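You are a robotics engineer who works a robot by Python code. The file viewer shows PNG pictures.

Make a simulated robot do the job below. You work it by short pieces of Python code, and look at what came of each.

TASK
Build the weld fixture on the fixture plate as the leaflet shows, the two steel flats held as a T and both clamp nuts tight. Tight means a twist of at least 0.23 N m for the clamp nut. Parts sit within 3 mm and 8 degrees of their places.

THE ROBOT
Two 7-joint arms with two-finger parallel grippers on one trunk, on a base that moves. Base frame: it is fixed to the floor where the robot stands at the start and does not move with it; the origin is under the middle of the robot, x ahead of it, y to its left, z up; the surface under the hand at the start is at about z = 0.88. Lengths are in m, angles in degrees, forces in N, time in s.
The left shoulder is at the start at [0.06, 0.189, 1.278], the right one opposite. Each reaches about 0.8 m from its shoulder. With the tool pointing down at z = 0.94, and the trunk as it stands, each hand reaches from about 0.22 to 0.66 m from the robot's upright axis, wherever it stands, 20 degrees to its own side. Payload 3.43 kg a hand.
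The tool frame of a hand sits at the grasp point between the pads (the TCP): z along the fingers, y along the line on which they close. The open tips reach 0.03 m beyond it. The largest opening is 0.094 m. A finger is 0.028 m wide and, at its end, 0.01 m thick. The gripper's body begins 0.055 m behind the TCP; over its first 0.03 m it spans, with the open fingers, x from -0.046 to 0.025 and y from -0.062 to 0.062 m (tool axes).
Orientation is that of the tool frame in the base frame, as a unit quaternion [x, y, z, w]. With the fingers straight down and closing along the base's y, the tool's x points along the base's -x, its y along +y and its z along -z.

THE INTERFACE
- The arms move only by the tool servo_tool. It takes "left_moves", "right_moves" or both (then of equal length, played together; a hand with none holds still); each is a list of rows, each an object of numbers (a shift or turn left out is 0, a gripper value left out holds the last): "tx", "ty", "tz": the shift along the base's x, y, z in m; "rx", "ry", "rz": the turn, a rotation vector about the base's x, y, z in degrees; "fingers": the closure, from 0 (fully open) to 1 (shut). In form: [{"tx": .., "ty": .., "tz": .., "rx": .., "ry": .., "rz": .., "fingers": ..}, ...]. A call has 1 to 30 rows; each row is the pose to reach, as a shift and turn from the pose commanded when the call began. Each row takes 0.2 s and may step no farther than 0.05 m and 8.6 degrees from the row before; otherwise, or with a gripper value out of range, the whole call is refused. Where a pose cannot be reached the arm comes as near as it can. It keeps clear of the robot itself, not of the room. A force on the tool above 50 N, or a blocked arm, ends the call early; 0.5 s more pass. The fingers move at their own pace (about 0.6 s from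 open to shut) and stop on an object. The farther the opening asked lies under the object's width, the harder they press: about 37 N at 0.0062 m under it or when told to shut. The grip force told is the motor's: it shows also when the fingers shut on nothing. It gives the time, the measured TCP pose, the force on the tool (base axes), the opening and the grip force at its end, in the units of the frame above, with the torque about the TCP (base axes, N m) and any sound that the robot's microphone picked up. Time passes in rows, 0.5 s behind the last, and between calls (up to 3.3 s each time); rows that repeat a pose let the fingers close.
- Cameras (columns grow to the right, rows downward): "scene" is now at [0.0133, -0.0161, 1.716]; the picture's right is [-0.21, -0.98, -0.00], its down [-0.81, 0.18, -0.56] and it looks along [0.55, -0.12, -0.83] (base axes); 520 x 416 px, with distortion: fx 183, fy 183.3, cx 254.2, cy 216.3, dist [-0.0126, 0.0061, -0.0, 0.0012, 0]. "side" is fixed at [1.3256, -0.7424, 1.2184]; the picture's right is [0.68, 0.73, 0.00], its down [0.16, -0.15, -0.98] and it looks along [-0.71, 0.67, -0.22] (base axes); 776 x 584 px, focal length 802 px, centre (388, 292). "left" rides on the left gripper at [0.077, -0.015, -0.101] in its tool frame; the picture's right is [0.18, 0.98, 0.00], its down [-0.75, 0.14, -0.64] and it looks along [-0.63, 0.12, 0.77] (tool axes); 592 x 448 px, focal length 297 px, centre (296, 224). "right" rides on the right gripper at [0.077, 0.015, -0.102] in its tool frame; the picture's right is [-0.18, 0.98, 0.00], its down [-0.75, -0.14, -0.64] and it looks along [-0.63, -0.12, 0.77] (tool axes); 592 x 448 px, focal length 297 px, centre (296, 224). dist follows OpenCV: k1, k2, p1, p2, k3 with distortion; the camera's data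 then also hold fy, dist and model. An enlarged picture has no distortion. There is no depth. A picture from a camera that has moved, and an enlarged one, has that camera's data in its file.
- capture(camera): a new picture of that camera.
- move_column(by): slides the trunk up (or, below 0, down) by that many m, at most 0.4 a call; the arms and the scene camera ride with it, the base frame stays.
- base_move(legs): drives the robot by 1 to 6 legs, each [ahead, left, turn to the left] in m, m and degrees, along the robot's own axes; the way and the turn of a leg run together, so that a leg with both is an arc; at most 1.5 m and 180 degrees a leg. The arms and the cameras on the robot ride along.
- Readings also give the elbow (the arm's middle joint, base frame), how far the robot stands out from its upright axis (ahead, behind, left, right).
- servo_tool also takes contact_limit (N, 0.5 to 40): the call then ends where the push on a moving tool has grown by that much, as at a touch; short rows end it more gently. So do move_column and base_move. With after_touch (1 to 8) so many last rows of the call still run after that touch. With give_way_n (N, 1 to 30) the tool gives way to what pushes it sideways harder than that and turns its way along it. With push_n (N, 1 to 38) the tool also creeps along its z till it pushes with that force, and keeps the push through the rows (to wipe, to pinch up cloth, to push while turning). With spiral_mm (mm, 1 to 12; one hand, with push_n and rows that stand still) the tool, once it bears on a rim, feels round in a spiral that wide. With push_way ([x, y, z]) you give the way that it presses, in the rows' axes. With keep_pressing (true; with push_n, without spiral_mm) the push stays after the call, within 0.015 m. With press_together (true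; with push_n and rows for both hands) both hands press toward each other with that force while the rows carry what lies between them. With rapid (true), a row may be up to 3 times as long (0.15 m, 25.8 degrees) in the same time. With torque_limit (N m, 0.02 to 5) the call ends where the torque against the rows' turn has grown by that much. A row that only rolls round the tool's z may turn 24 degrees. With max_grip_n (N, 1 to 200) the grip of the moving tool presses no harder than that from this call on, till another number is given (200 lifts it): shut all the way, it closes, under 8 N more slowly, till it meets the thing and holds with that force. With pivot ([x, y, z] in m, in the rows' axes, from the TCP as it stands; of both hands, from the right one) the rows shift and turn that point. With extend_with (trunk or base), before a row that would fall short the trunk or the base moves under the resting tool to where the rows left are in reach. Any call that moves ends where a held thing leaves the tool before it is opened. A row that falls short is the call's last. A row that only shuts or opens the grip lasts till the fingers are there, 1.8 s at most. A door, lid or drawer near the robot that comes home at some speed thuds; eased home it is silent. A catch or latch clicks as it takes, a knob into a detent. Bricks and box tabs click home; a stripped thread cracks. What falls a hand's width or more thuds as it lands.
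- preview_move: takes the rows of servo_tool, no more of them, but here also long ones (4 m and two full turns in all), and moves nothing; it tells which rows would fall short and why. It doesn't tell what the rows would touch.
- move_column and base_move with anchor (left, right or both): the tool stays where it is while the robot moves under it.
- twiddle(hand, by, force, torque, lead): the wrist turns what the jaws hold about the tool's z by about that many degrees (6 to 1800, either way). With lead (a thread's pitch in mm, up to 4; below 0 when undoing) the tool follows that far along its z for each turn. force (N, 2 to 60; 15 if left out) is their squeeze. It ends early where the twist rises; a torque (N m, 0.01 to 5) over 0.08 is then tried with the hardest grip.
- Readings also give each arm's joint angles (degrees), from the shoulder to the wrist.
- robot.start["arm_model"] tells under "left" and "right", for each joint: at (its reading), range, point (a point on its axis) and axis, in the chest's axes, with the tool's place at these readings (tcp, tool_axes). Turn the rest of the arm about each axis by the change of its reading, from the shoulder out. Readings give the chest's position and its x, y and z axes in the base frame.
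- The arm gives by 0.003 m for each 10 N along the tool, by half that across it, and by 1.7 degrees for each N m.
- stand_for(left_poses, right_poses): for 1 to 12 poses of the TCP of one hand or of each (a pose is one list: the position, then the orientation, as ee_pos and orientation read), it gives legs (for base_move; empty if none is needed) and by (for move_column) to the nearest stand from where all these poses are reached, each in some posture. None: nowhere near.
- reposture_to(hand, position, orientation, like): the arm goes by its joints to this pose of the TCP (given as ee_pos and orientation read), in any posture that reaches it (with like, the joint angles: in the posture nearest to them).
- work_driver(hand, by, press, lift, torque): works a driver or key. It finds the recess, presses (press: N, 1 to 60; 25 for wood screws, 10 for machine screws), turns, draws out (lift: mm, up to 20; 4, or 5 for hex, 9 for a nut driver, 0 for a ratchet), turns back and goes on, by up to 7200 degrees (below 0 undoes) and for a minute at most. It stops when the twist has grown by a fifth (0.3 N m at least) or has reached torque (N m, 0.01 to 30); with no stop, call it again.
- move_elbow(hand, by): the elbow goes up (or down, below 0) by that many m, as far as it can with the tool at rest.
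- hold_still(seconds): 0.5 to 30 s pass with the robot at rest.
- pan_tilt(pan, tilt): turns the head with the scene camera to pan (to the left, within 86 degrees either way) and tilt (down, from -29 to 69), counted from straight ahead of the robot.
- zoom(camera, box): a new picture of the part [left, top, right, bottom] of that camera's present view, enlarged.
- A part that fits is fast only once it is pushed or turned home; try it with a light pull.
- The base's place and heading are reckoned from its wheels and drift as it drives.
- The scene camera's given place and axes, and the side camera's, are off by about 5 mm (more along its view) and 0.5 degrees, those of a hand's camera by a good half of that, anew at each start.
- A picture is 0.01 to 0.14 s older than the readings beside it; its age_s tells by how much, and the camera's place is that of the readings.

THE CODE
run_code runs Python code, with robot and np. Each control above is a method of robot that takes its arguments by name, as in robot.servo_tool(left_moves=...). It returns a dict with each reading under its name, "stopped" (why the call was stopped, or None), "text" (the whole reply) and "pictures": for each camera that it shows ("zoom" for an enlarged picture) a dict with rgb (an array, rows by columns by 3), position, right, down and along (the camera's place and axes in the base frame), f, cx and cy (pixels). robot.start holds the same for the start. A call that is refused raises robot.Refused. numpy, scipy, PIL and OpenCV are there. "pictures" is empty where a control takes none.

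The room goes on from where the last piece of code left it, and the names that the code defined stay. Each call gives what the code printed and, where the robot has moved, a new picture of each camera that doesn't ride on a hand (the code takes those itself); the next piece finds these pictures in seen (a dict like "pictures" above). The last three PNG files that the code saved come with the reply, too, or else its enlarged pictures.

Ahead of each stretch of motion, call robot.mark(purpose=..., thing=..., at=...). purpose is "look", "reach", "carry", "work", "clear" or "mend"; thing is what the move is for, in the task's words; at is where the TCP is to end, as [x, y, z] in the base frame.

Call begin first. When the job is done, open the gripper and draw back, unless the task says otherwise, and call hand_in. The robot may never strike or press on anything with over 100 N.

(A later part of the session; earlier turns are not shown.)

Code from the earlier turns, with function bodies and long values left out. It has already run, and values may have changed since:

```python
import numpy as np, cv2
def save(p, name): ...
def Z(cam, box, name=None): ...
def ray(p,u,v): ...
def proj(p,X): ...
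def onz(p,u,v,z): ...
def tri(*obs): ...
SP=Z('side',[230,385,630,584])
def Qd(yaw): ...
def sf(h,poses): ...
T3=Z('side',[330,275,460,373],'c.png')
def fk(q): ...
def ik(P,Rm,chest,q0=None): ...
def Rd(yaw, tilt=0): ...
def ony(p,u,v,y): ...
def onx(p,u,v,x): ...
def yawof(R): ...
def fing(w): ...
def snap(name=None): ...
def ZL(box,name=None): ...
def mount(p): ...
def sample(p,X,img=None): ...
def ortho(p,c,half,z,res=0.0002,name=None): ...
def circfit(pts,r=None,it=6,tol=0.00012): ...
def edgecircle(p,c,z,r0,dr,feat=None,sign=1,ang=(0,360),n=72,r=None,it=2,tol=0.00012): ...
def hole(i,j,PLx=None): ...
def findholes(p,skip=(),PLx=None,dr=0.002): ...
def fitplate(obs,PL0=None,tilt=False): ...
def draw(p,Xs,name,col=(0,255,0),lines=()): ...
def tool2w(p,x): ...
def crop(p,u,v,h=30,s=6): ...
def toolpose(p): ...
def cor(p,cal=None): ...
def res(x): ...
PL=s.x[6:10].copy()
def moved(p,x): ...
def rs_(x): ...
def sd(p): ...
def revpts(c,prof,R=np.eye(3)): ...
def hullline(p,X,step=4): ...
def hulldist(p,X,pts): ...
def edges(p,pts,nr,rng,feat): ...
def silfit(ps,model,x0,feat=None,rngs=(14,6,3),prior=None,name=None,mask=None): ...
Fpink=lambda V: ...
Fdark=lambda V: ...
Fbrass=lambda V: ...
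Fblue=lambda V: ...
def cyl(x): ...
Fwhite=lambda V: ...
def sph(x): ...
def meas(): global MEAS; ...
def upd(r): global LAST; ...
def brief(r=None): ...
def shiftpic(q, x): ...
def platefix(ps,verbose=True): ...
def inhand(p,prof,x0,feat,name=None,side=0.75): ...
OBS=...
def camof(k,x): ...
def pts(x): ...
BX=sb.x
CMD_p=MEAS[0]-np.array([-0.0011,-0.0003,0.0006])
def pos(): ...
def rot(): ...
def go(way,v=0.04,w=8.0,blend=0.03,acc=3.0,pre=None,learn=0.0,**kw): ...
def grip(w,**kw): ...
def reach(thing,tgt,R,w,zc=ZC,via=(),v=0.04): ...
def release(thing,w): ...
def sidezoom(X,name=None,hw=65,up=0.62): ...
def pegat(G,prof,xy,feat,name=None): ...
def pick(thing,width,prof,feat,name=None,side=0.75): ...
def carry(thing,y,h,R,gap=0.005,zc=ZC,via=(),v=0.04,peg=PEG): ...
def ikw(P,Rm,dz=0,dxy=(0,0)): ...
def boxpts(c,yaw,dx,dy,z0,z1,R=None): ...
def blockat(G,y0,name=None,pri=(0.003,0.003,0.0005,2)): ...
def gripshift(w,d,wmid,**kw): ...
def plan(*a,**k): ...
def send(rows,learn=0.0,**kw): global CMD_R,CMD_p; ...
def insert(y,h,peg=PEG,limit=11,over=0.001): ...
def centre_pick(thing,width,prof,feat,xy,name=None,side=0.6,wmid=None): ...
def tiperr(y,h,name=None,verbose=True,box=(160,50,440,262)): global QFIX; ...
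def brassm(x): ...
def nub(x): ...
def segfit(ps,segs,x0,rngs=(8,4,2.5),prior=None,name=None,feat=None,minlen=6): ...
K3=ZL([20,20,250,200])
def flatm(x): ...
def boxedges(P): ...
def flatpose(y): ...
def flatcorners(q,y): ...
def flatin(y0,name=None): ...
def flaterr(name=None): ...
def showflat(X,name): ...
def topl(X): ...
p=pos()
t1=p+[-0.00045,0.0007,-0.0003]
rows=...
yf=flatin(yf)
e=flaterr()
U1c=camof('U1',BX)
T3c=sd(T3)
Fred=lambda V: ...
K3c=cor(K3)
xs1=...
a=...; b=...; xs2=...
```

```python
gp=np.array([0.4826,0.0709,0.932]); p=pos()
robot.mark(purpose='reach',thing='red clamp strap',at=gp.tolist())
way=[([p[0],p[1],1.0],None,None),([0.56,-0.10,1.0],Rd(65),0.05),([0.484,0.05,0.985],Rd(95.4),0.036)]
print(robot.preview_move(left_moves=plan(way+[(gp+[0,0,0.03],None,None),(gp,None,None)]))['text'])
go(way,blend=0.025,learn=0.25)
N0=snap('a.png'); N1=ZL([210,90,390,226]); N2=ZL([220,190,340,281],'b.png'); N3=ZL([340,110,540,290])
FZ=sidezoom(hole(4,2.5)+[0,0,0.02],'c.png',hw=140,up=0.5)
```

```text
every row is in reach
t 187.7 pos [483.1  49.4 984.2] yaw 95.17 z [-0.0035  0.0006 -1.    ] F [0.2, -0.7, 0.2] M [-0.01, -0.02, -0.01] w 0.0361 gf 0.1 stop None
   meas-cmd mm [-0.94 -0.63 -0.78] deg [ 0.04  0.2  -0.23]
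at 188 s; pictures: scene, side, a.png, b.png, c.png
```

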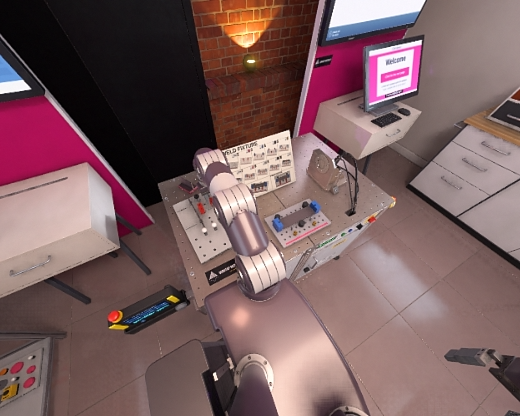

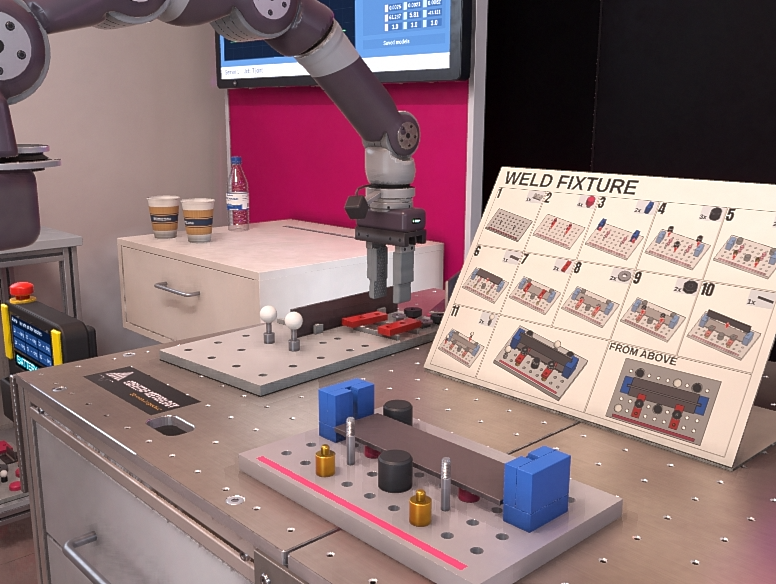

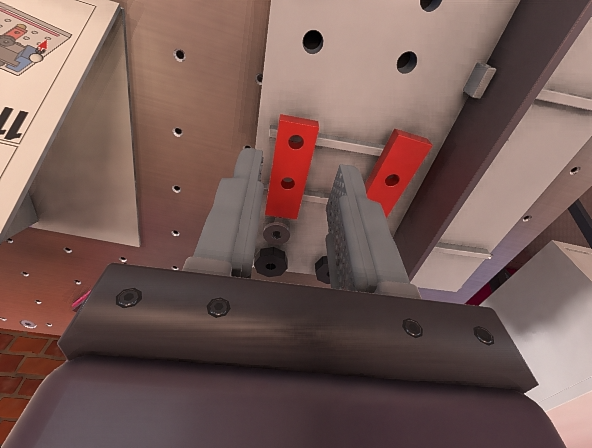

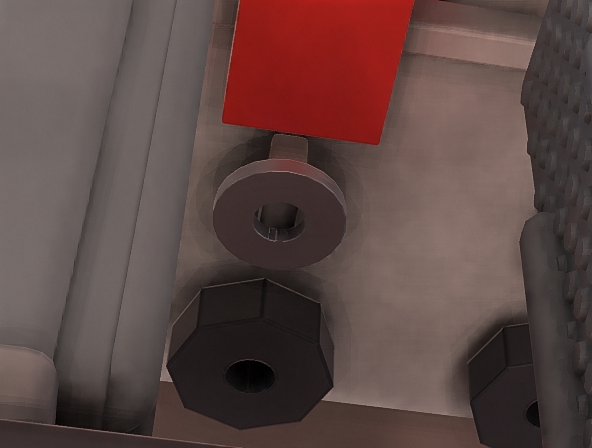

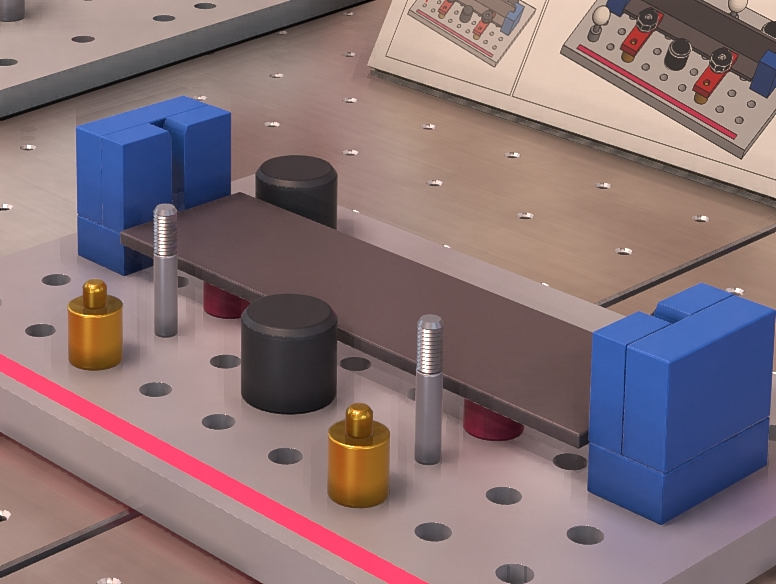

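```python
SZ_=0.913; Fr=lambda V:V[...,0]
N1c=cor(N1)
oh=edgecircle(N1c,onz(cor(N0),296,142,SZ_),SZ_,0.00475,0.0015,feat=Fr); os_=edgecircle(N1c,onz(cor(N0),288,183,SZ_),SZ_,0.00475,0.0015,feat=Fr); print(oh,os_)
dv=os_[0]-oh[0]; print(np.degrees(np.arctan2(dv[1],dv[0])),np.linalg.norm(dv))
go([(gp+[0,0,0.025],Rd(95.5),0.034),(gp,Rd(95.5),0.034)],v=0.02,blend=0.01,acc=2,learn=0.25)
SW,SL,STH=0.0235,0.0716,0.0097
def strapholes(G,y0,name=None):
    """y0: stud hole centre on top face, tool frame; heel direction sign; returns holes in tool frame"""
    q=cor(G); out=[]
    for yy in y0:
        X=tool2w(q,yy); o=edgecircle(q,X,X[2],0.00475,0.002,feat=Fr,it=3)
        c=np.r_[o[0],X[2]]; out.append(q['R'].T@(c-q['tcp'])); print('  hole',np.round(out[-1]*1000,2),'r %.2f'%(o[1]*1000),round(o[3],2))
    if name: draw(q,[tool2w(q,o) for o in out],name)
    return out
G=ZL([210,90,390,280],'a.png')
yh=strapholes(G,[[-0.0062,0,0.019],[0.0238,0,0.019]],'a.png')
sidezoom(gp-[0,0,0.02],'b.png');
```

```text
(array([0.4837, 0.0473]), np.float64(0.004701835676284945), np.float64(4.057534612618029e-05), np.float64(1.0)) (array([0.4809, 0.0772]), np.float64(0.0047197464057774875), np.float64(5.2129348853423005e-05), np.float64(1.0))
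95.37923206756417 0.029947299995361717
t 189.2 pos [483.   69.3 931.6] yaw 95.24 z [-0.0034 -0.0019 -1.    ] F [0.3, 0.5, -0.7] M [-0.02, 0.01, -0.02] w 0.0341 gf 0.1 stop None
   meas-cmd mm [ 0.38 -1.61 -0.37] deg [-0.11  0.19 -0.26]
  hole [-8.01  0.03 19.  ] r 4.75 0.9
  hole [21.91 -0.14 19.  ] r 4.69 1.0
at 189 s; pictures: scene, side, a.png, b.png
```

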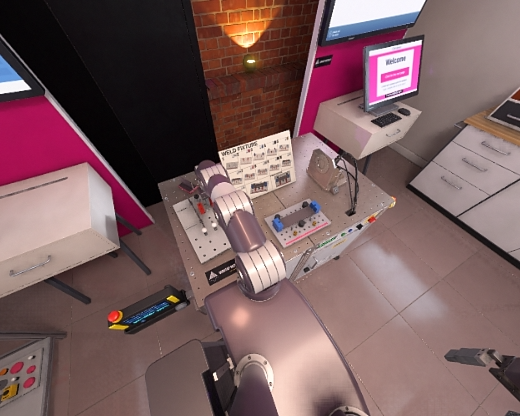

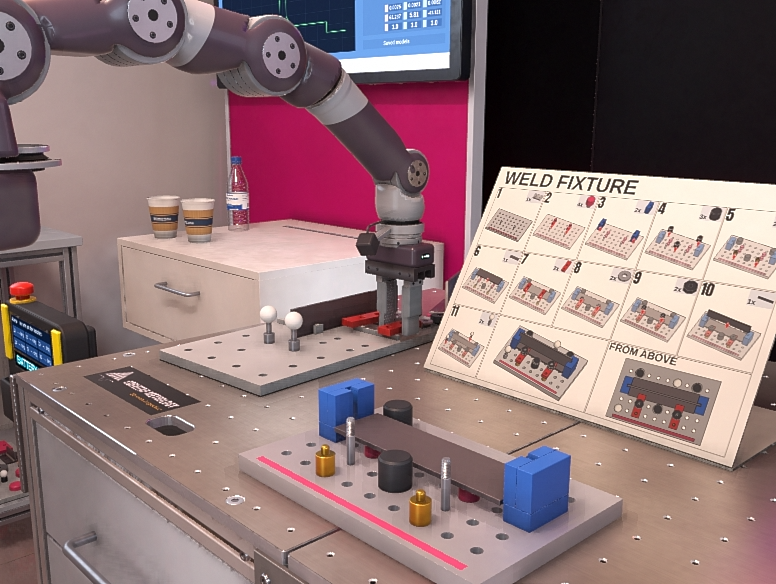

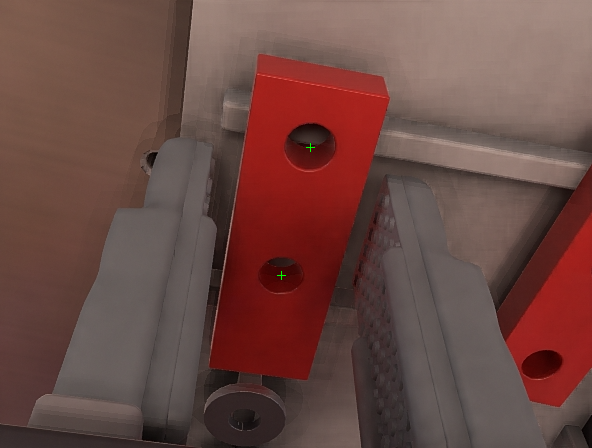

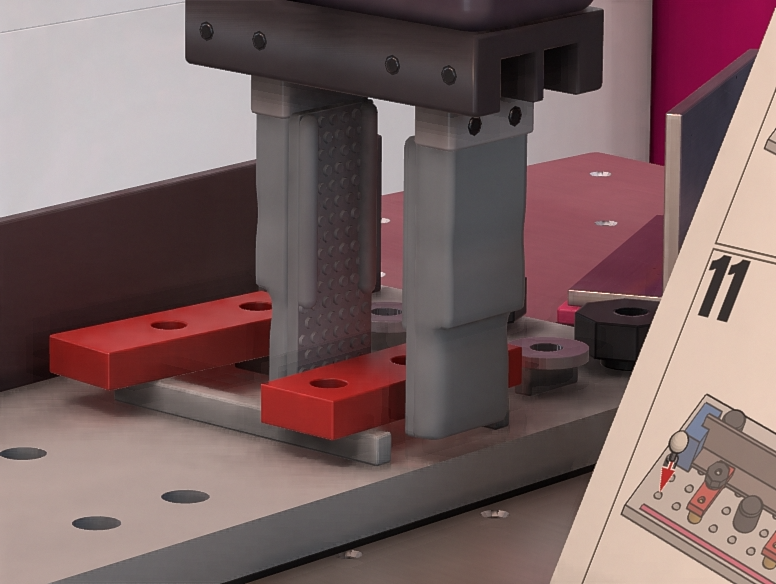

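```python
S_=sidezoom(hole(6,1)+[0,0,0.03],hw=40,up=0.5) if False else FZ
def studm(i,x): return revpts(hole(i,1),[(0.004,0.03),(0.004,x[0]-0.0016),(0.0027,x[0])])
for i in (2,6):
    print(silfit([sd(SP)],lambda x:studm(i,x),[0.045],None,rngs=(5,2.5),mask=lambda p,pts,nr:nr[:,1]<-0.7))
grip(0.011)
G=ZL([210,90,390,280]); yh=strapholes(G,[[a[0],0,0.0193] for a in yh],'a.png')
```

```text
(array([0.0429]), np.float64(0.40734617379837346), np.float64(0.6666666666666666))
(array([0.0451]), np.float64(0.10528507530835896), np.float64(0.8))
t 189.8 pos [483.1  69.9 930.9] yaw 95.67 z [-0.0023 -0.0022 -1.    ] F [0.9, -0.2, 0.3] M [0.0, -0.05, -0.02] w 0.0229 gf 37.1 stop None
   meas-cmd mm [ 0.49 -0.84 -1.07] deg [-0.11  0.11  0.2 ]
  hole [-8.1   0.13 19.3 ] r 4.71 0.75
  hole [21.91  0.07 19.3 ] r 4.70 1.0
at 190 s; pictures: scene, side, a.png
```

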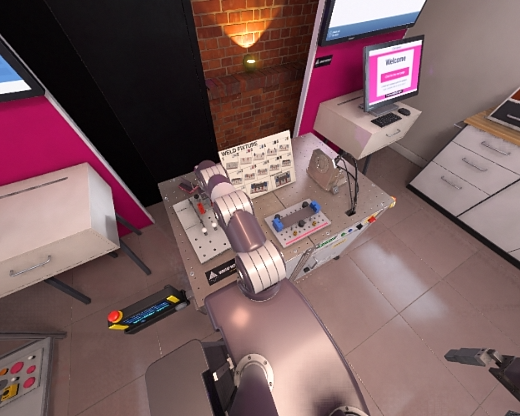

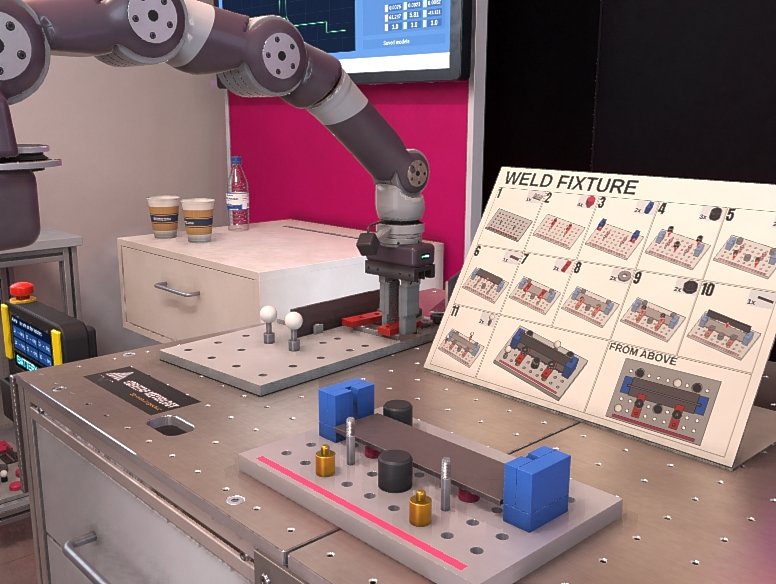

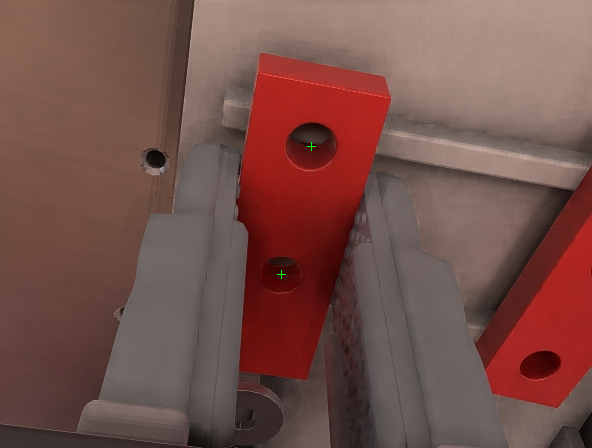

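```python
STUD=0.045
ys=yh[0]+[0,0,STH]; hs=hole(6,1); Rs=Rd(90+PL[3]-0.1); p=pos()
t=hs+[0,0,STUD+0.004]-Rs@ys; fin=hs+[0,0,0.0181]-Rs@ys
robot.mark(purpose='carry',thing='red clamp strap',at=fin.tolist())
go([([p[0],p[1],0.975],None,None),([0.53,-0.06,1.0],None,None),([t[0]-0.06,t[1],1.002],Rs,None),([t[0],t[1],1.0],Rs,None),(t,Rs,None)],blend=0.02,learn=0.25)
G=ZL([210,90,390,280]); yh=strapholes(G,yh); ys=yh[0]+[0,0,STH]
e=tiperr(ys,hs+[0,0,STUD],'a.png'); print('heel',(tool2w(QFIX,yh[1])-hole(6,0))*1000)
S=sidezoom(hs+[0,0,0.04],hw=65,up=0.5); draw(S,[tool2w(QFIX,yh[0]),tool2w(QFIX,yh[1]),hs+[0,0,STUD],hole(6,0)+[0,0,0.0263]],'b.png')
```

```text
t 194.8 pos [ 903.1 -282.8  975.2] yaw 90.53 z [ 0.0035 -0.0003 -1.    ] F [-0.3, 0.5, -1.2] M [-0.02, -0.03, 0.03] w 0.0229 gf 37.2 stop None
   meas-cmd mm [ 0.01 -0.79 -0.77] deg [-0.02 -0.2   0.05]
  hole [-8.18  0.02 19.3 ] r 4.70 0.9
  hole [22.06  0.01 19.3 ] r 4.80 1.0
holes 18 fix mm [ 0.57 -0.29  0.41] deg [0.05 0.07 0.02] rms 0.099
tip-target mm [ 0.75 -0.98  3.65] true-cmd [ 0.58 -1.   -0.28]
heel [ 0.7271 -1.2326 58.3329]
at 195 s; pictures: scene, side, a.png, b.png
```

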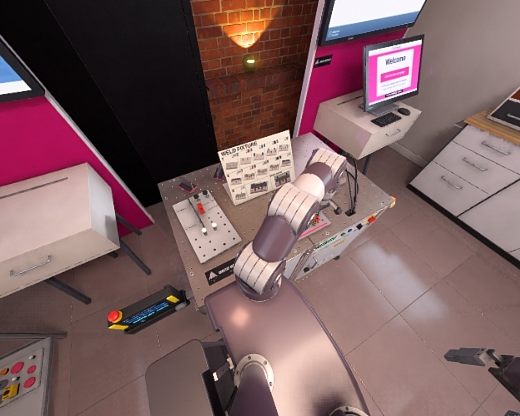

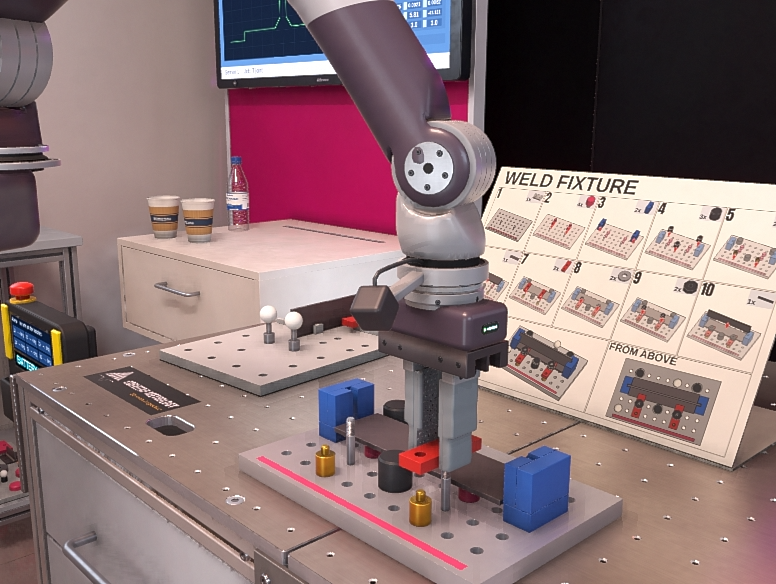

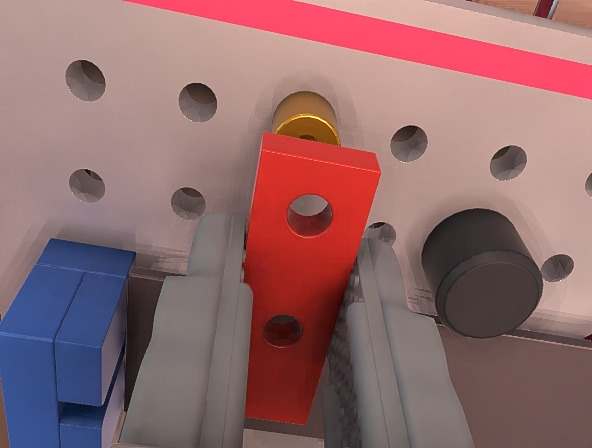

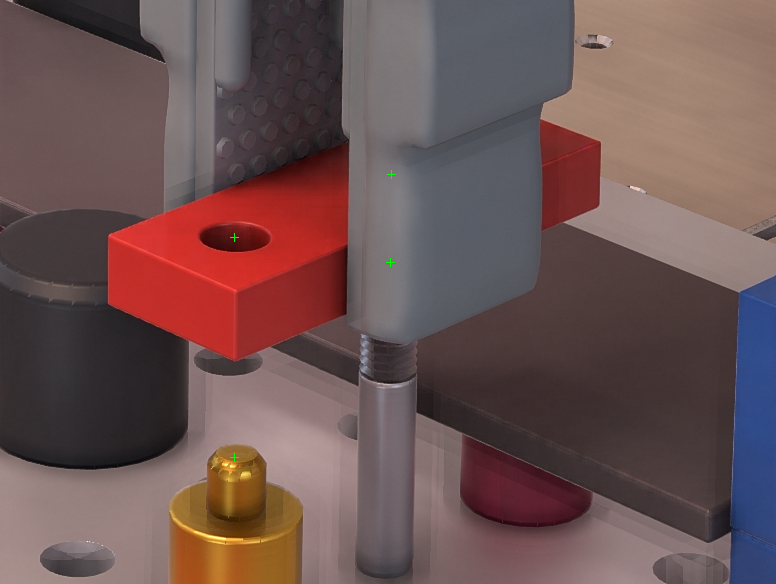

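```python
def slide(e,depth,limit,over=0.0007,gain=0.35,v=0.004):
    lag=QFIX['tcp']-CMD_p; lag[2]=0; c=-(e-gain*lag)
    z1=max(0,e[2]-0.0015); tot=e[2]+depth+over
    zs=[z1,e[2]+0.001]+list(np.linspace(e[2]+0.001,tot,int(np.ceil((depth+over-0.001)/v))+1)[1:])
    return send([dict(tx=float(c[0]),ty=float(c[1]),tz=-float(z)) for z in zs],contact_limit=limit)
slide(e,STUD-0.0181,7)
e=tiperr(ys,hs+[0,0,0.0181],'a.png'); sidezoom(hs+[0,0,0.025],'b.png',up=0.5);
```

```text
t 197.0 pos [ 902.9 -280.7  954.9] yaw 90.66 z [ 0.0005  0.0012 -1.    ] F [0.5, -1.6, -0.6] M [-0.07, -0.02, -0.04] w 0.0229 gf 36.5 stop stopped in row 9 (left hand): the force on the tool changed by as much as was asked; the commanded pose now lies on the row's line, as far along as the tool got
   meas-cmd mm [0.29 0.68 0.02] deg [ 0.07 -0.01  0.17]
holes 14 fix mm [-0.35 -0.46  1.25] deg [-0.1  -0.01 -0.1 ] rms 0.063
tip-target mm [-0.49  0.84 11.04] true-cmd [-0.07  0.22  1.27]
at 197 s; pictures: scene, side, a.png, b.png
```

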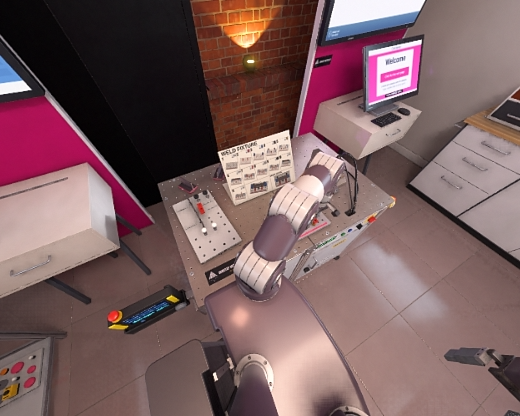

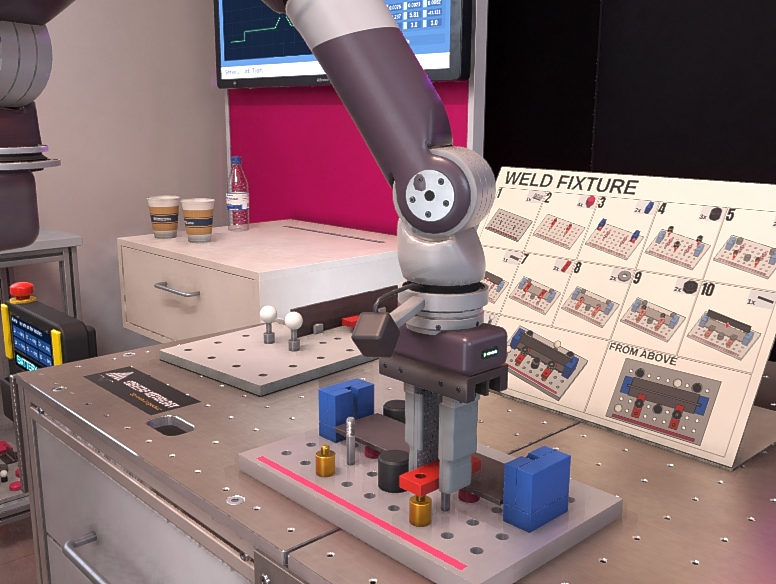

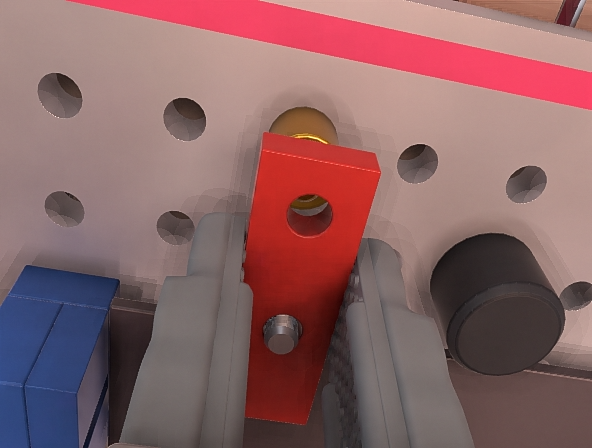

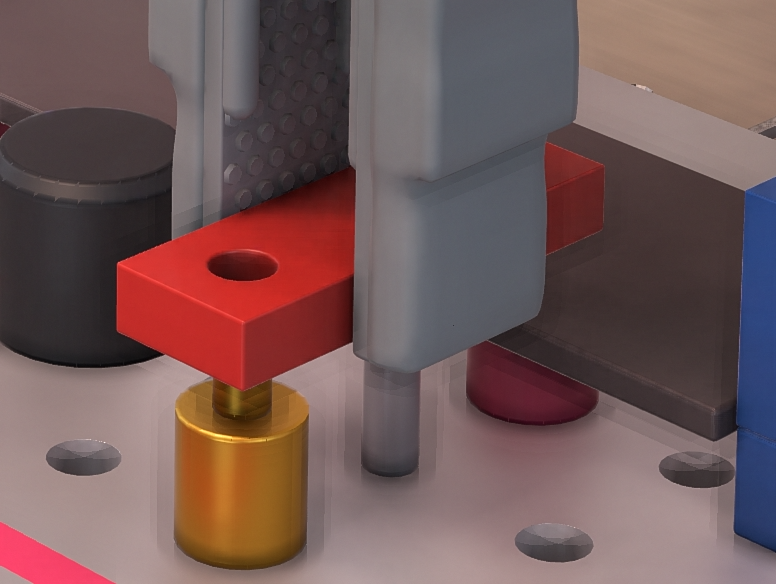

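```python
zs=[0,0.002,0.005,0.008,0.0105,e[2]+0.0006]
send([dict(tx=0.0004,ty=-0.0008,tz=-float(z)) for z in zs],contact_limit=9)
e=tiperr(ys,hs+[0,0,0.0181],'a.png'); sidezoom(hs+[0,0,0.025],'b.png',up=0.5);
```

```text
t 198.4 pos [ 903.2 -281.6  945.7] yaw 90.61 z [ 0.0037  0.     -1.    ] F [0.0, 0.8, 2.4] M [-0.07, 0.03, -0.02] w 0.0229 gf 36.9 stop None
   meas-cmd mm [0.18 0.67 2.52] deg [ 0.   -0.19  0.12]
holes 13 fix mm [ 0.32 -0.93  0.43] deg [-0.02  0.   -0.04] rms 0.067
tip-target mm [ 0.56 -0.43  1.08] true-cmd [ 0.5  -0.26  2.95]
at 198 s; pictures: scene, side, a.png, b.png
```

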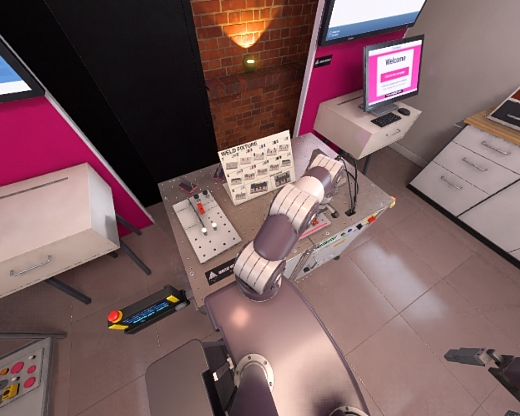

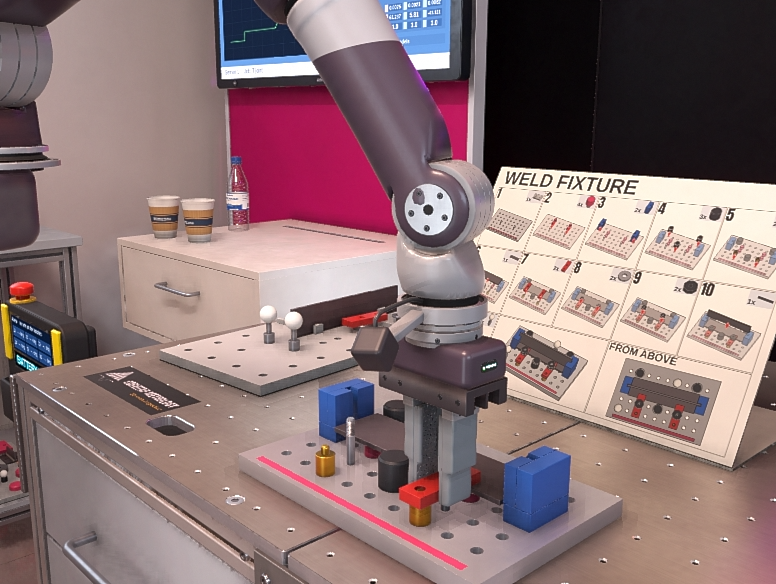

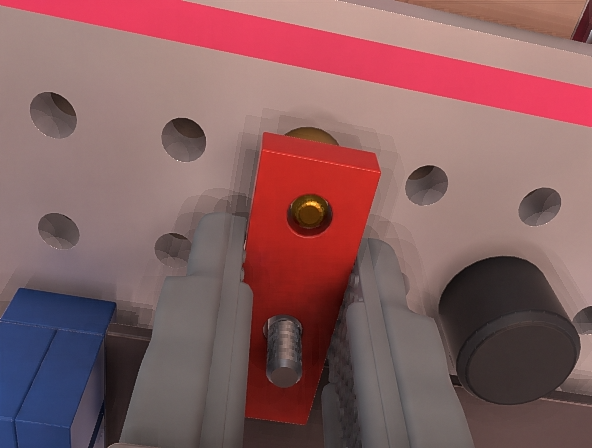

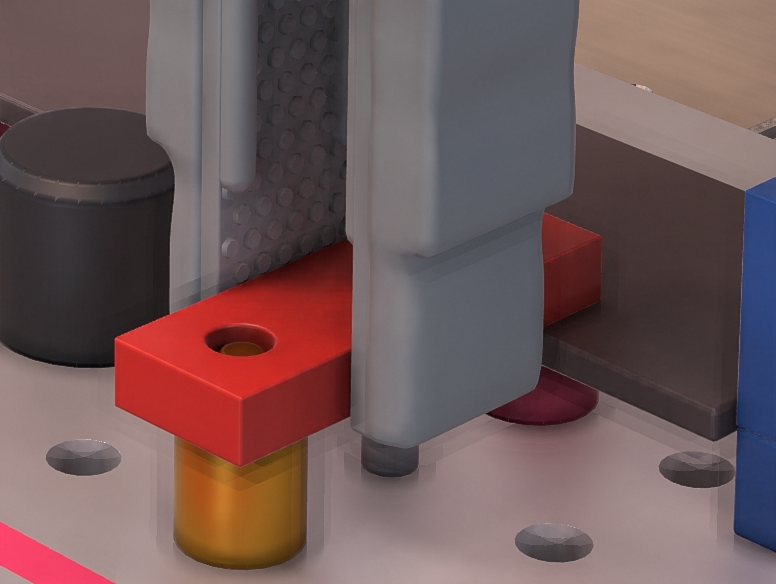

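```python
release('red clamp strap',0.034)
gp=np.array([0.4165,0.0655,0.9322]); p=pos()
robot.mark(purpose='reach',thing='red clamp strap',at=gp.tolist())
way=[([p[0],p[1],1.005],None,None),([0.55,-0.08,1.005],None,0.032),([gp[0],gp[1]-0.012,0.998],Rd(89.7),0.031),(gp+[0,0,0.045],Rd(89.7),0.031)]
go(way,blend=0.02,learn=0.25)
N4=snap('a.png'); N5=ZL([210,90,390,226],'b.png'); N6=ZL([220,170,340,281],'c.png')
N5c=cor(N5)
oh=edgecircle(N5c,[0.4163,0.0856],SZ_,0.00475,0.0025,feat=Fr,it=3); os_=edgecircle(N5c,[0.416,0.0556],SZ_,0.00475,0.0025,feat=Fr,it=3); print(oh,os_)
print('strap middle - tcp',((oh[0]+os_[0])/2-N5c['tcp'][:2])*1000)
```

```text
t 199.0 pos [ 903.7 -283.5  942.9] yaw 90.57 z [ 0.0019 -0.0026 -1.    ] F [-0.2, 0.2, -0.6] M [-0.02, -0.01, 0.0] w 0.0342 gf 0.1 stop None
   meas-cmd mm [ 0.75 -1.28 -0.35] deg [-0.15 -0.09  0.08]
t 204.3 pos [416.5  67.2 978.8] yaw 89.95 z [ 0.0024 -0.0004 -1.    ] F [0.2, -0.5, 0.8] M [0.02, -0.02, 0.0] w 0.0313 gf 0.1 stop None
   meas-cmd mm [-0.    1.67  1.64] deg [-0.02 -0.14  0.25]
(array([0.416 , 0.0866]), np.float64(0.004707749077639505), np.float64(5.6065755734163284e-05), np.float64(1.0)) (array([0.4157, 0.0568]), np.float64(0.004728370007800145), np.float64(4.66455994217403e-05), np.float64(1.0))
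strap middle - tcp [-0.6375  4.5341]
at 204 s; pictures: scene, side, a.png, b.png, c.png
```

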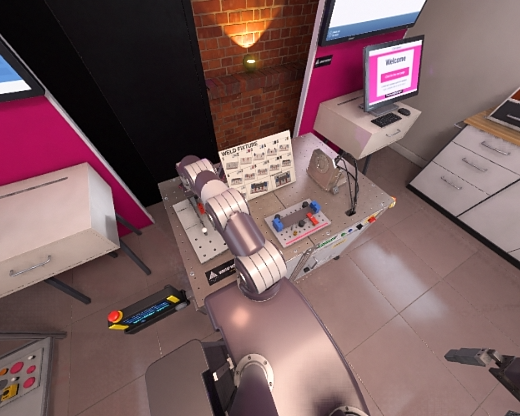

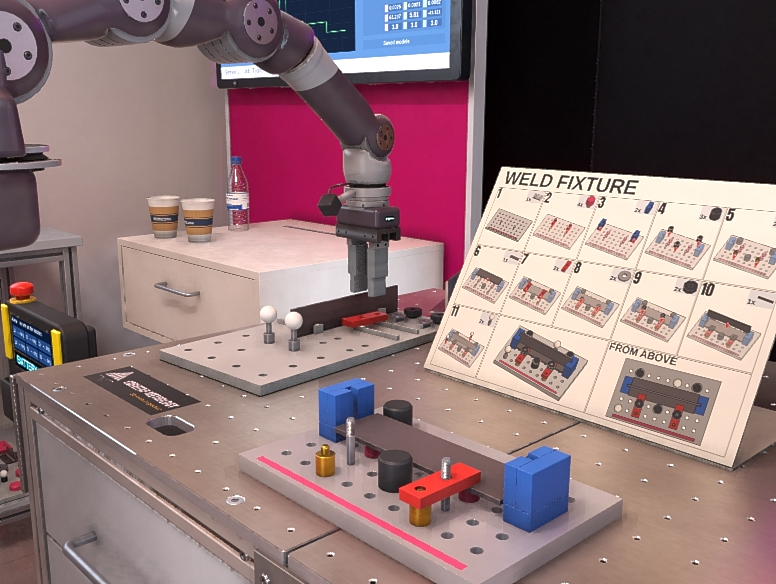

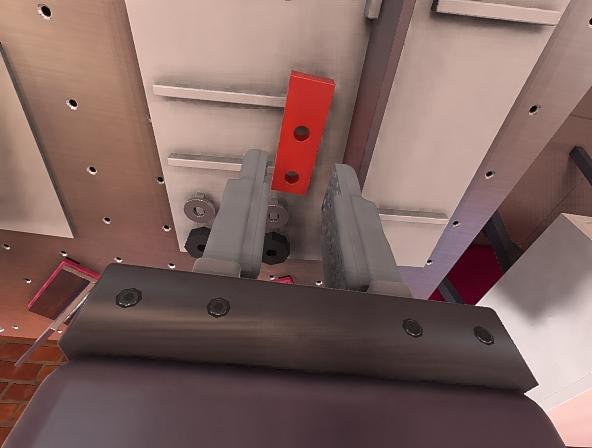

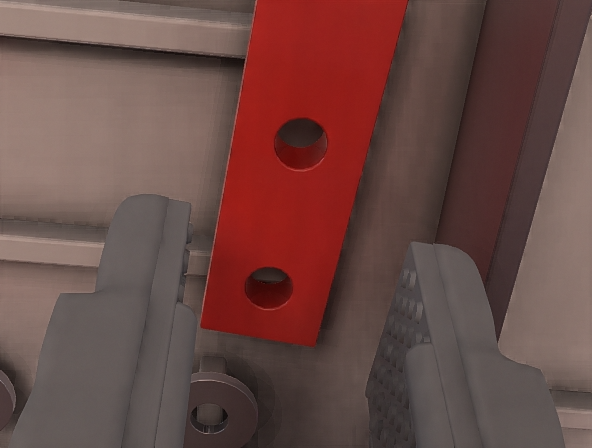

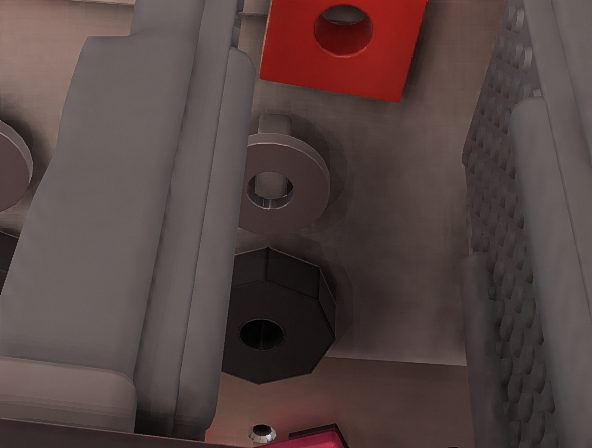

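```python
go([(gp,Rd(89.5),0.031)],v=0.02,acc=2,learn=0.25)
G=ZL([210,90,390,280]); q=cor(G)
y0=[q['R'].T@(np.r_[o[0],SZ_]-q['tcp']) for o in (os_,oh)]
yh=strapholes(G,y0)
assert abs(yh[0][1])<0.002
grip(0.011)
G=ZL([210,90,390,280]); yh=strapholes(G,[[a[0],0,a[2]] for a in yh],'a.png')
sp=np.linalg.norm(yh[0]-yh[1]); zt=(yh[0][2]+0.1)*0.03/sp-0.1; print('spacing',sp,'z',zt)
```

```text
t 205.6 pos [417.3  64.8 932.4] yaw 89.35 z [-0.005  -0.0011 -1.    ] F [0.7, 0.8, -0.8] M [0.0, 0.0, 0.0] w 0.0313 gf 0.1 stop None
   meas-cmd mm [ 0.77 -0.65  0.18] deg [-0.06  0.28 -0.15]
  hole [10.15  1.63 19.4 ] r 4.67 0.94
  hole [-19.43   1.58  19.37] r 4.66 0.96
t 206.2 pos [417.5  64.7 932.5] yaw 89.36 z [-0.0048 -0.0011 -1.    ] F [0.1, 0.1, 0.0] M [0.04, -0.02, 0.02] w 0.0231 gf 37.2 stop None
   meas-cmd mm [ 0.9  -0.69  0.26] deg [-0.06  0.25 -0.13]
  hole [10.1  -0.19 19.4 ] r 4.69 0.94
  hole [-19.47  -0.2   19.37] r 4.61 0.97
spacing 0.02957345160113862 z 0.021125108239280266
at 206 s; pictures: scene, side, a.png
```

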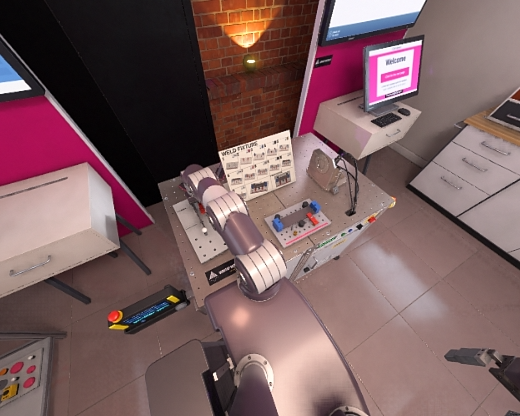

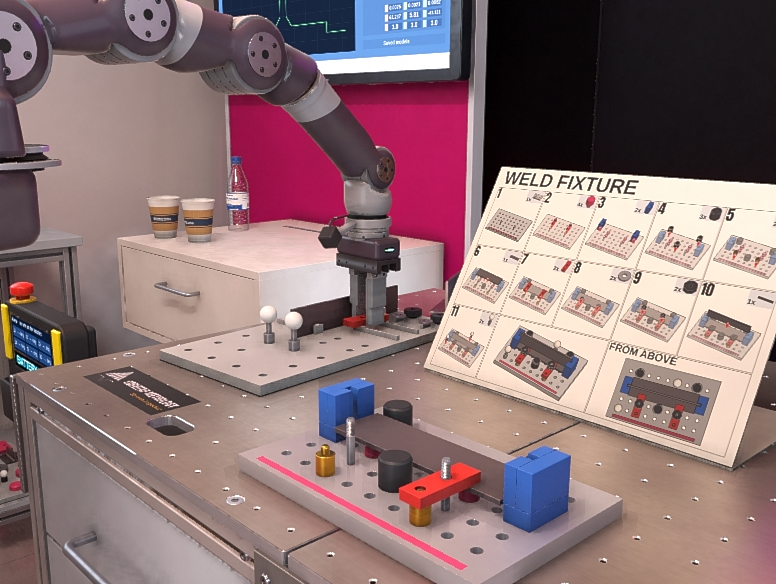

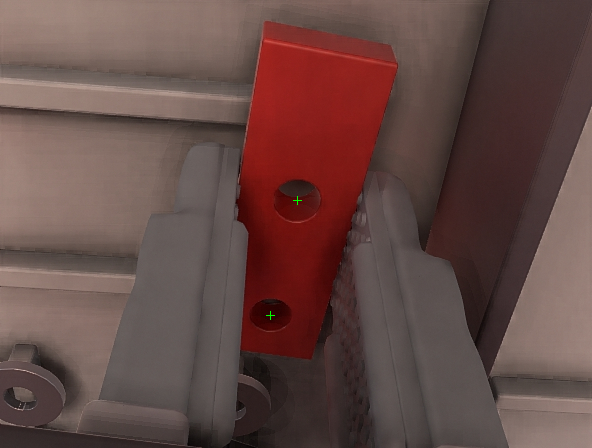

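```python
yh=strapholes(G,[[a[0]-0.0007,0,0.0206] for a in yh])
STH=0.0099
ys=yh[0]+[0,0,STH]; hs=hole(2,1); Rs=Rd(-90+PL[3]); p=pos()
t=hs+[0,0,STUD+0.004]-Rs@ys; fin=hs+[0,0,0.0185]-Rs@ys
robot.mark(purpose='carry',thing='red clamp strap',at=fin.tolist())
way=[([p[0]+0.001,p[1],0.985],None,None),([p[0]+0.03,p[1]-0.04,1.002],Rd(70),None),([0.58,-0.14,1.004],Rd(-5),None),([t[0],t[1],1.002],Rs,None),(t,Rs,None)]
rows=plan(way,0.04,8.3,0.02,3.0); print(len(rows),robot.preview_move(left_moves=rows)['text'])
send(rows,0.25)
G=ZL([210,90,390,280]); yh=strapholes(G,yh); ys=yh[0]+[0,0,STH]
e=tiperr(ys,hs+[0,0,STUD],'a.png'); print('heel',(tool2w(QFIX,yh[1])-hole(2,0))*1000)
S=sidezoom(hs+[0,0,0.04],hw=65,up=0.5); draw(S,[tool2w(QFIX,yh[0]),tool2w(QFIX,yh[1]),hs+[0,0,STUD],hole(2,0)+[0,0,0.0263]],'b.png')
X=tool2w(QFIX,yh[1]); print(proj(S,X), proj(S,np.r_[edgecircle(S,X,X[2],0.00475,0.002,feat=Fr,it=3)[0],X[2]]))
```

```text
hole [ 9.41 -0.02 20.6 ] r 4.74 0.94
  hole [-20.5   -0.06  20.6 ] r 4.66 0.97
27 every row is in reach
t 212.6 pos [ 783.  -281.6  978.8] yaw -89.34 z [-0.0011 -0.0025 -1.    ] F [0.0, 0.0, -0.9] M [0.01, 0.02, 0.04] w 0.0231 gf 37.4 stop None
   meas-cmd mm [-0.08  2.93  1.28] deg [-0.14  0.06  0.08]
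  hole [ 8.97 -0.01 20.6 ] r 4.63 0.61
  hole [-20.69  -0.01  20.6 ] r 4.75 0.82
holes 8 fix mm [ 1.05 -2.38  0.22] deg [ 0.04  0.01 -0.  ] rms 0.053
tip-target mm [0.93 0.05 5.48] true-cmd [0.97 0.25 1.37]
heel [ 0.9782  0.4159 60.4326]
[244.7089 221.1404] [243.6637 224.1509]
at 213 s; pictures: scene, side, a.png, b.png
```

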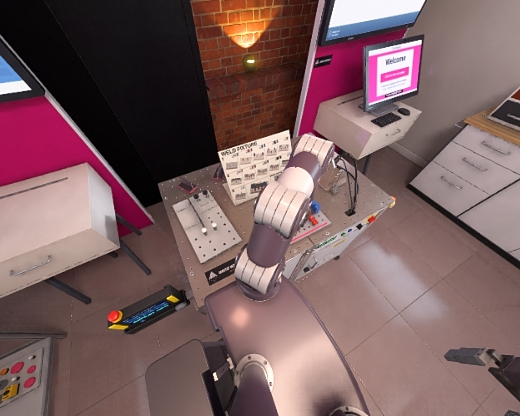

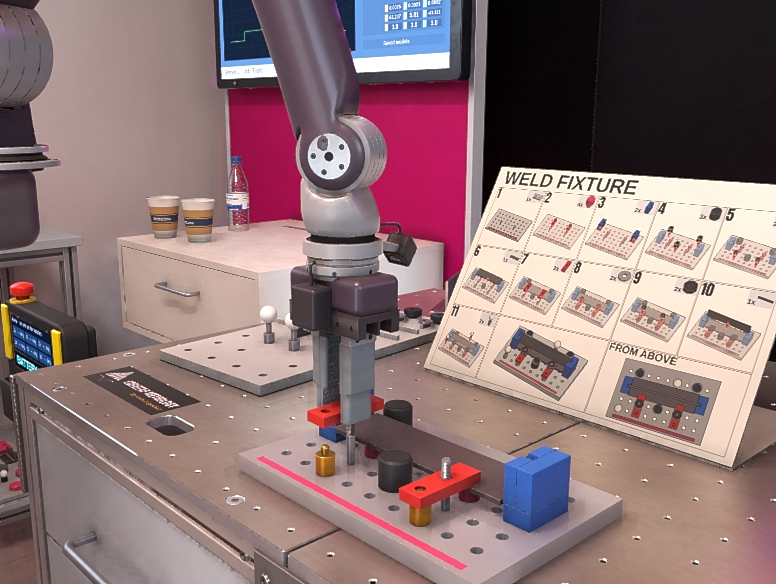

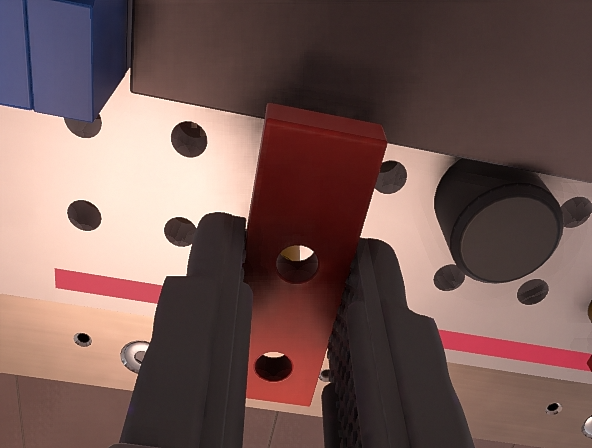

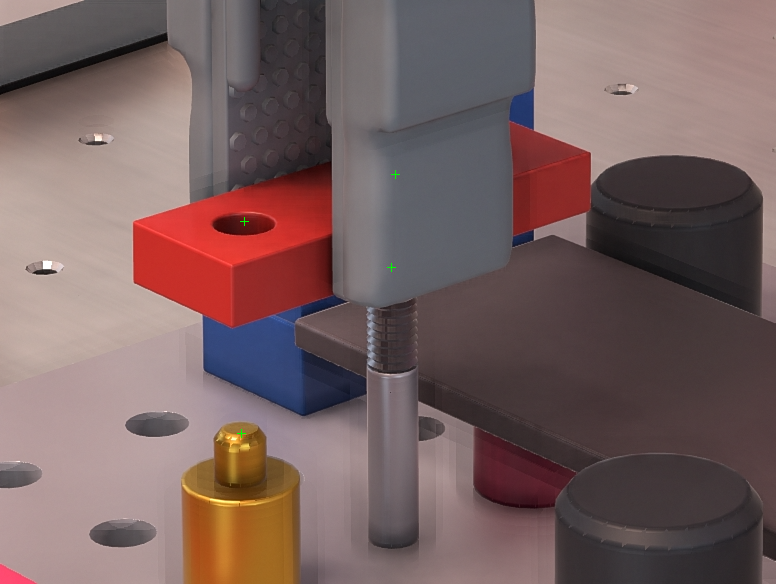

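```python
e2=e+[0,0.00015,-0.0004]
slide(e2,STUD-0.0187,9,gain=0.45)
e=tiperr(ys,hs+[0,0,0.0187],'a.png'); sidezoom(hs+[0,0,0.025],'b.png',up=0.5);
```

```text
t 214.7 pos [ 783.7 -283.   947.6] yaw -89.34 z [ 0.0009  0.0001 -1.    ] F [-0.3, 0.2, 3.8] M [-0.02, 0.01, 0.03] w 0.0231 gf 37.3 stop None
   meas-cmd mm [1.11 1.28 2.06] deg [ 0.02 -0.06  0.07]
holes 7 fix mm [-0.47 -1.29  0.27] deg [0.04 0.03 0.02] rms 0.037
tip-target mm [ 0.15 -0.22  0.68] true-cmd [ 0.64 -0.01  2.33]
at 215 s; pictures: scene, side, a.png, b.png
```

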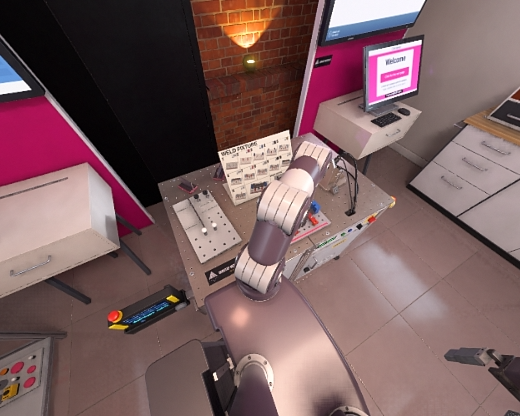

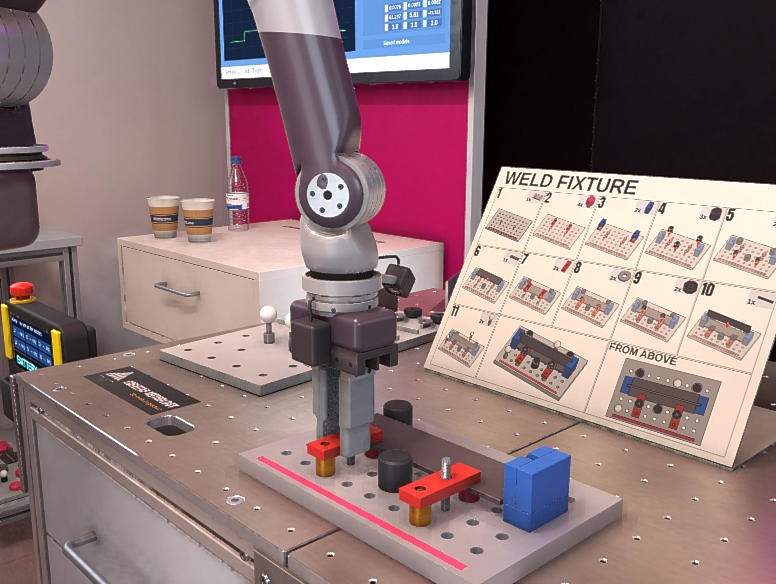

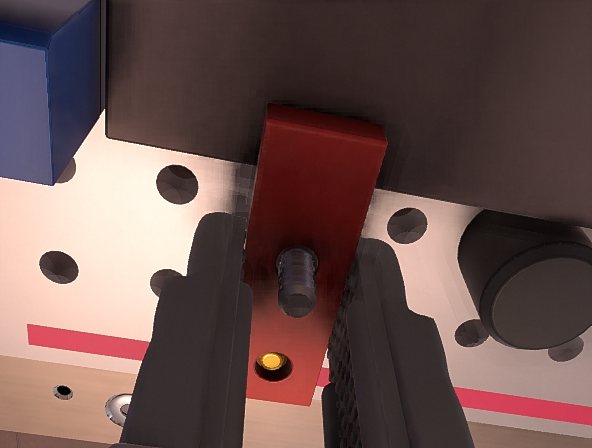

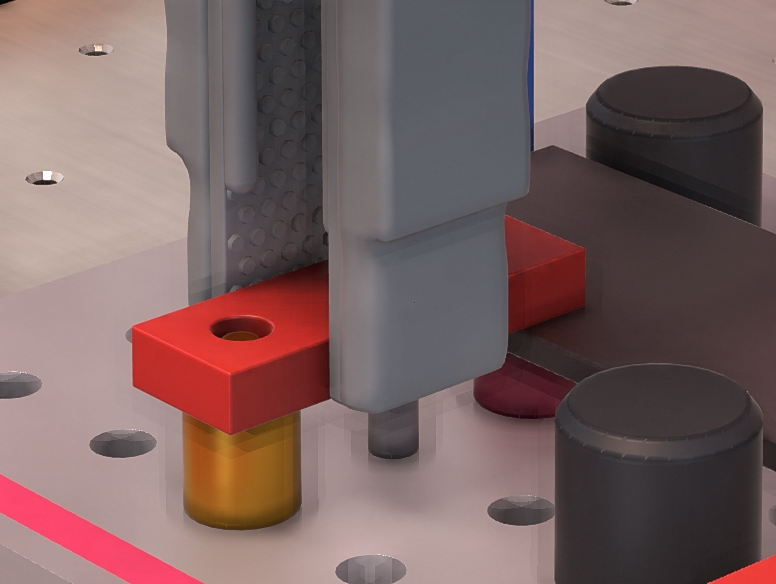

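```python
W1=sidezoom([0.445,0.14,0.903],'a.png',hw=36,up=0.5)
N2c=cor(N2)
for nm,xy in (('w1',[0.477,0.1312]),('w2',[0.4222,0.1256])):
    x,a,b=silfit([U1c],lambda x:revpts([x[0],x[1],0.9057],[(x[2],0),(x[2],-0.0028)]),[*xy,0.0112],None,rngs=(5,2.5)); print(nm,x*1000,a,b)
    print('  hole',edgecircle(U1c,xy,0.9057,0.0045,0.0012,sign=0))
def octm(x,z,h):
    a=np.radians(x[2]+22.5+45*np.arange(8)); R_=x[3]/2/np.cos(np.pi/8)
    return np.array([[x[0]+R_*np.cos(t),x[1]+R_*np.sin(t),z-k] for t in a for k in(0,h)])
NUT={}
for nm,xy in (('n1',[0.4743,0.1652]),('n2',[0.4195,0.1603])):
    best=[silfit([U1c],lambda x:octm(x,0.9095,0.010),[*xy,a0,0.028],Fdark,rngs=(7,4,2.5)) for a0 in (-15,0,15)]
    best.sort(key=lambda t:t[1]); print(nm,best[0]); NUT[nm]=best[0][0]
lines=[]
for nm in NUT:
    P=octm(NUT[nm],0.9095,0.010); lines+=[(P[i],P[(i+2)%16]) for i in range(16)]+[(P[i],P[i+1]) for i in range(0,16,2)]
draw(W1,[[0.477,0.1312,0.9057],[0.4222,0.1256,0.9057]],'b.png',lines=lines)
```

```text
w1 [477.6509 130.9606  10.8275] 0.43246812940839163 0.7916666666666666
  hole (array([0.4777, 0.1307]), np.float64(0.004358689481316145), np.float64(4.0388170017383385e-05), np.float64(0.6666666666666666))
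w2 [423.2118 125.8702  10.6216] 0.295573673414502 0.8392857142857143
  hole (array([0.4229, 0.1256]), np.float64(0.004355252821840673), np.float64(5.1710589422410014e-05), np.float64(0.8611111111111112))
n1 (array([  0.474 ,   0.1653, -16.9756,   0.0273]), np.float64(0.1837169844843345), np.float64(1.0))
n2 (array([ 0.4193,  0.1603, 28.1098,  0.0274]), np.float64(0.20846791303659984), np.float64(1.0))
at 215 s; pictures: a.png, b.png
```

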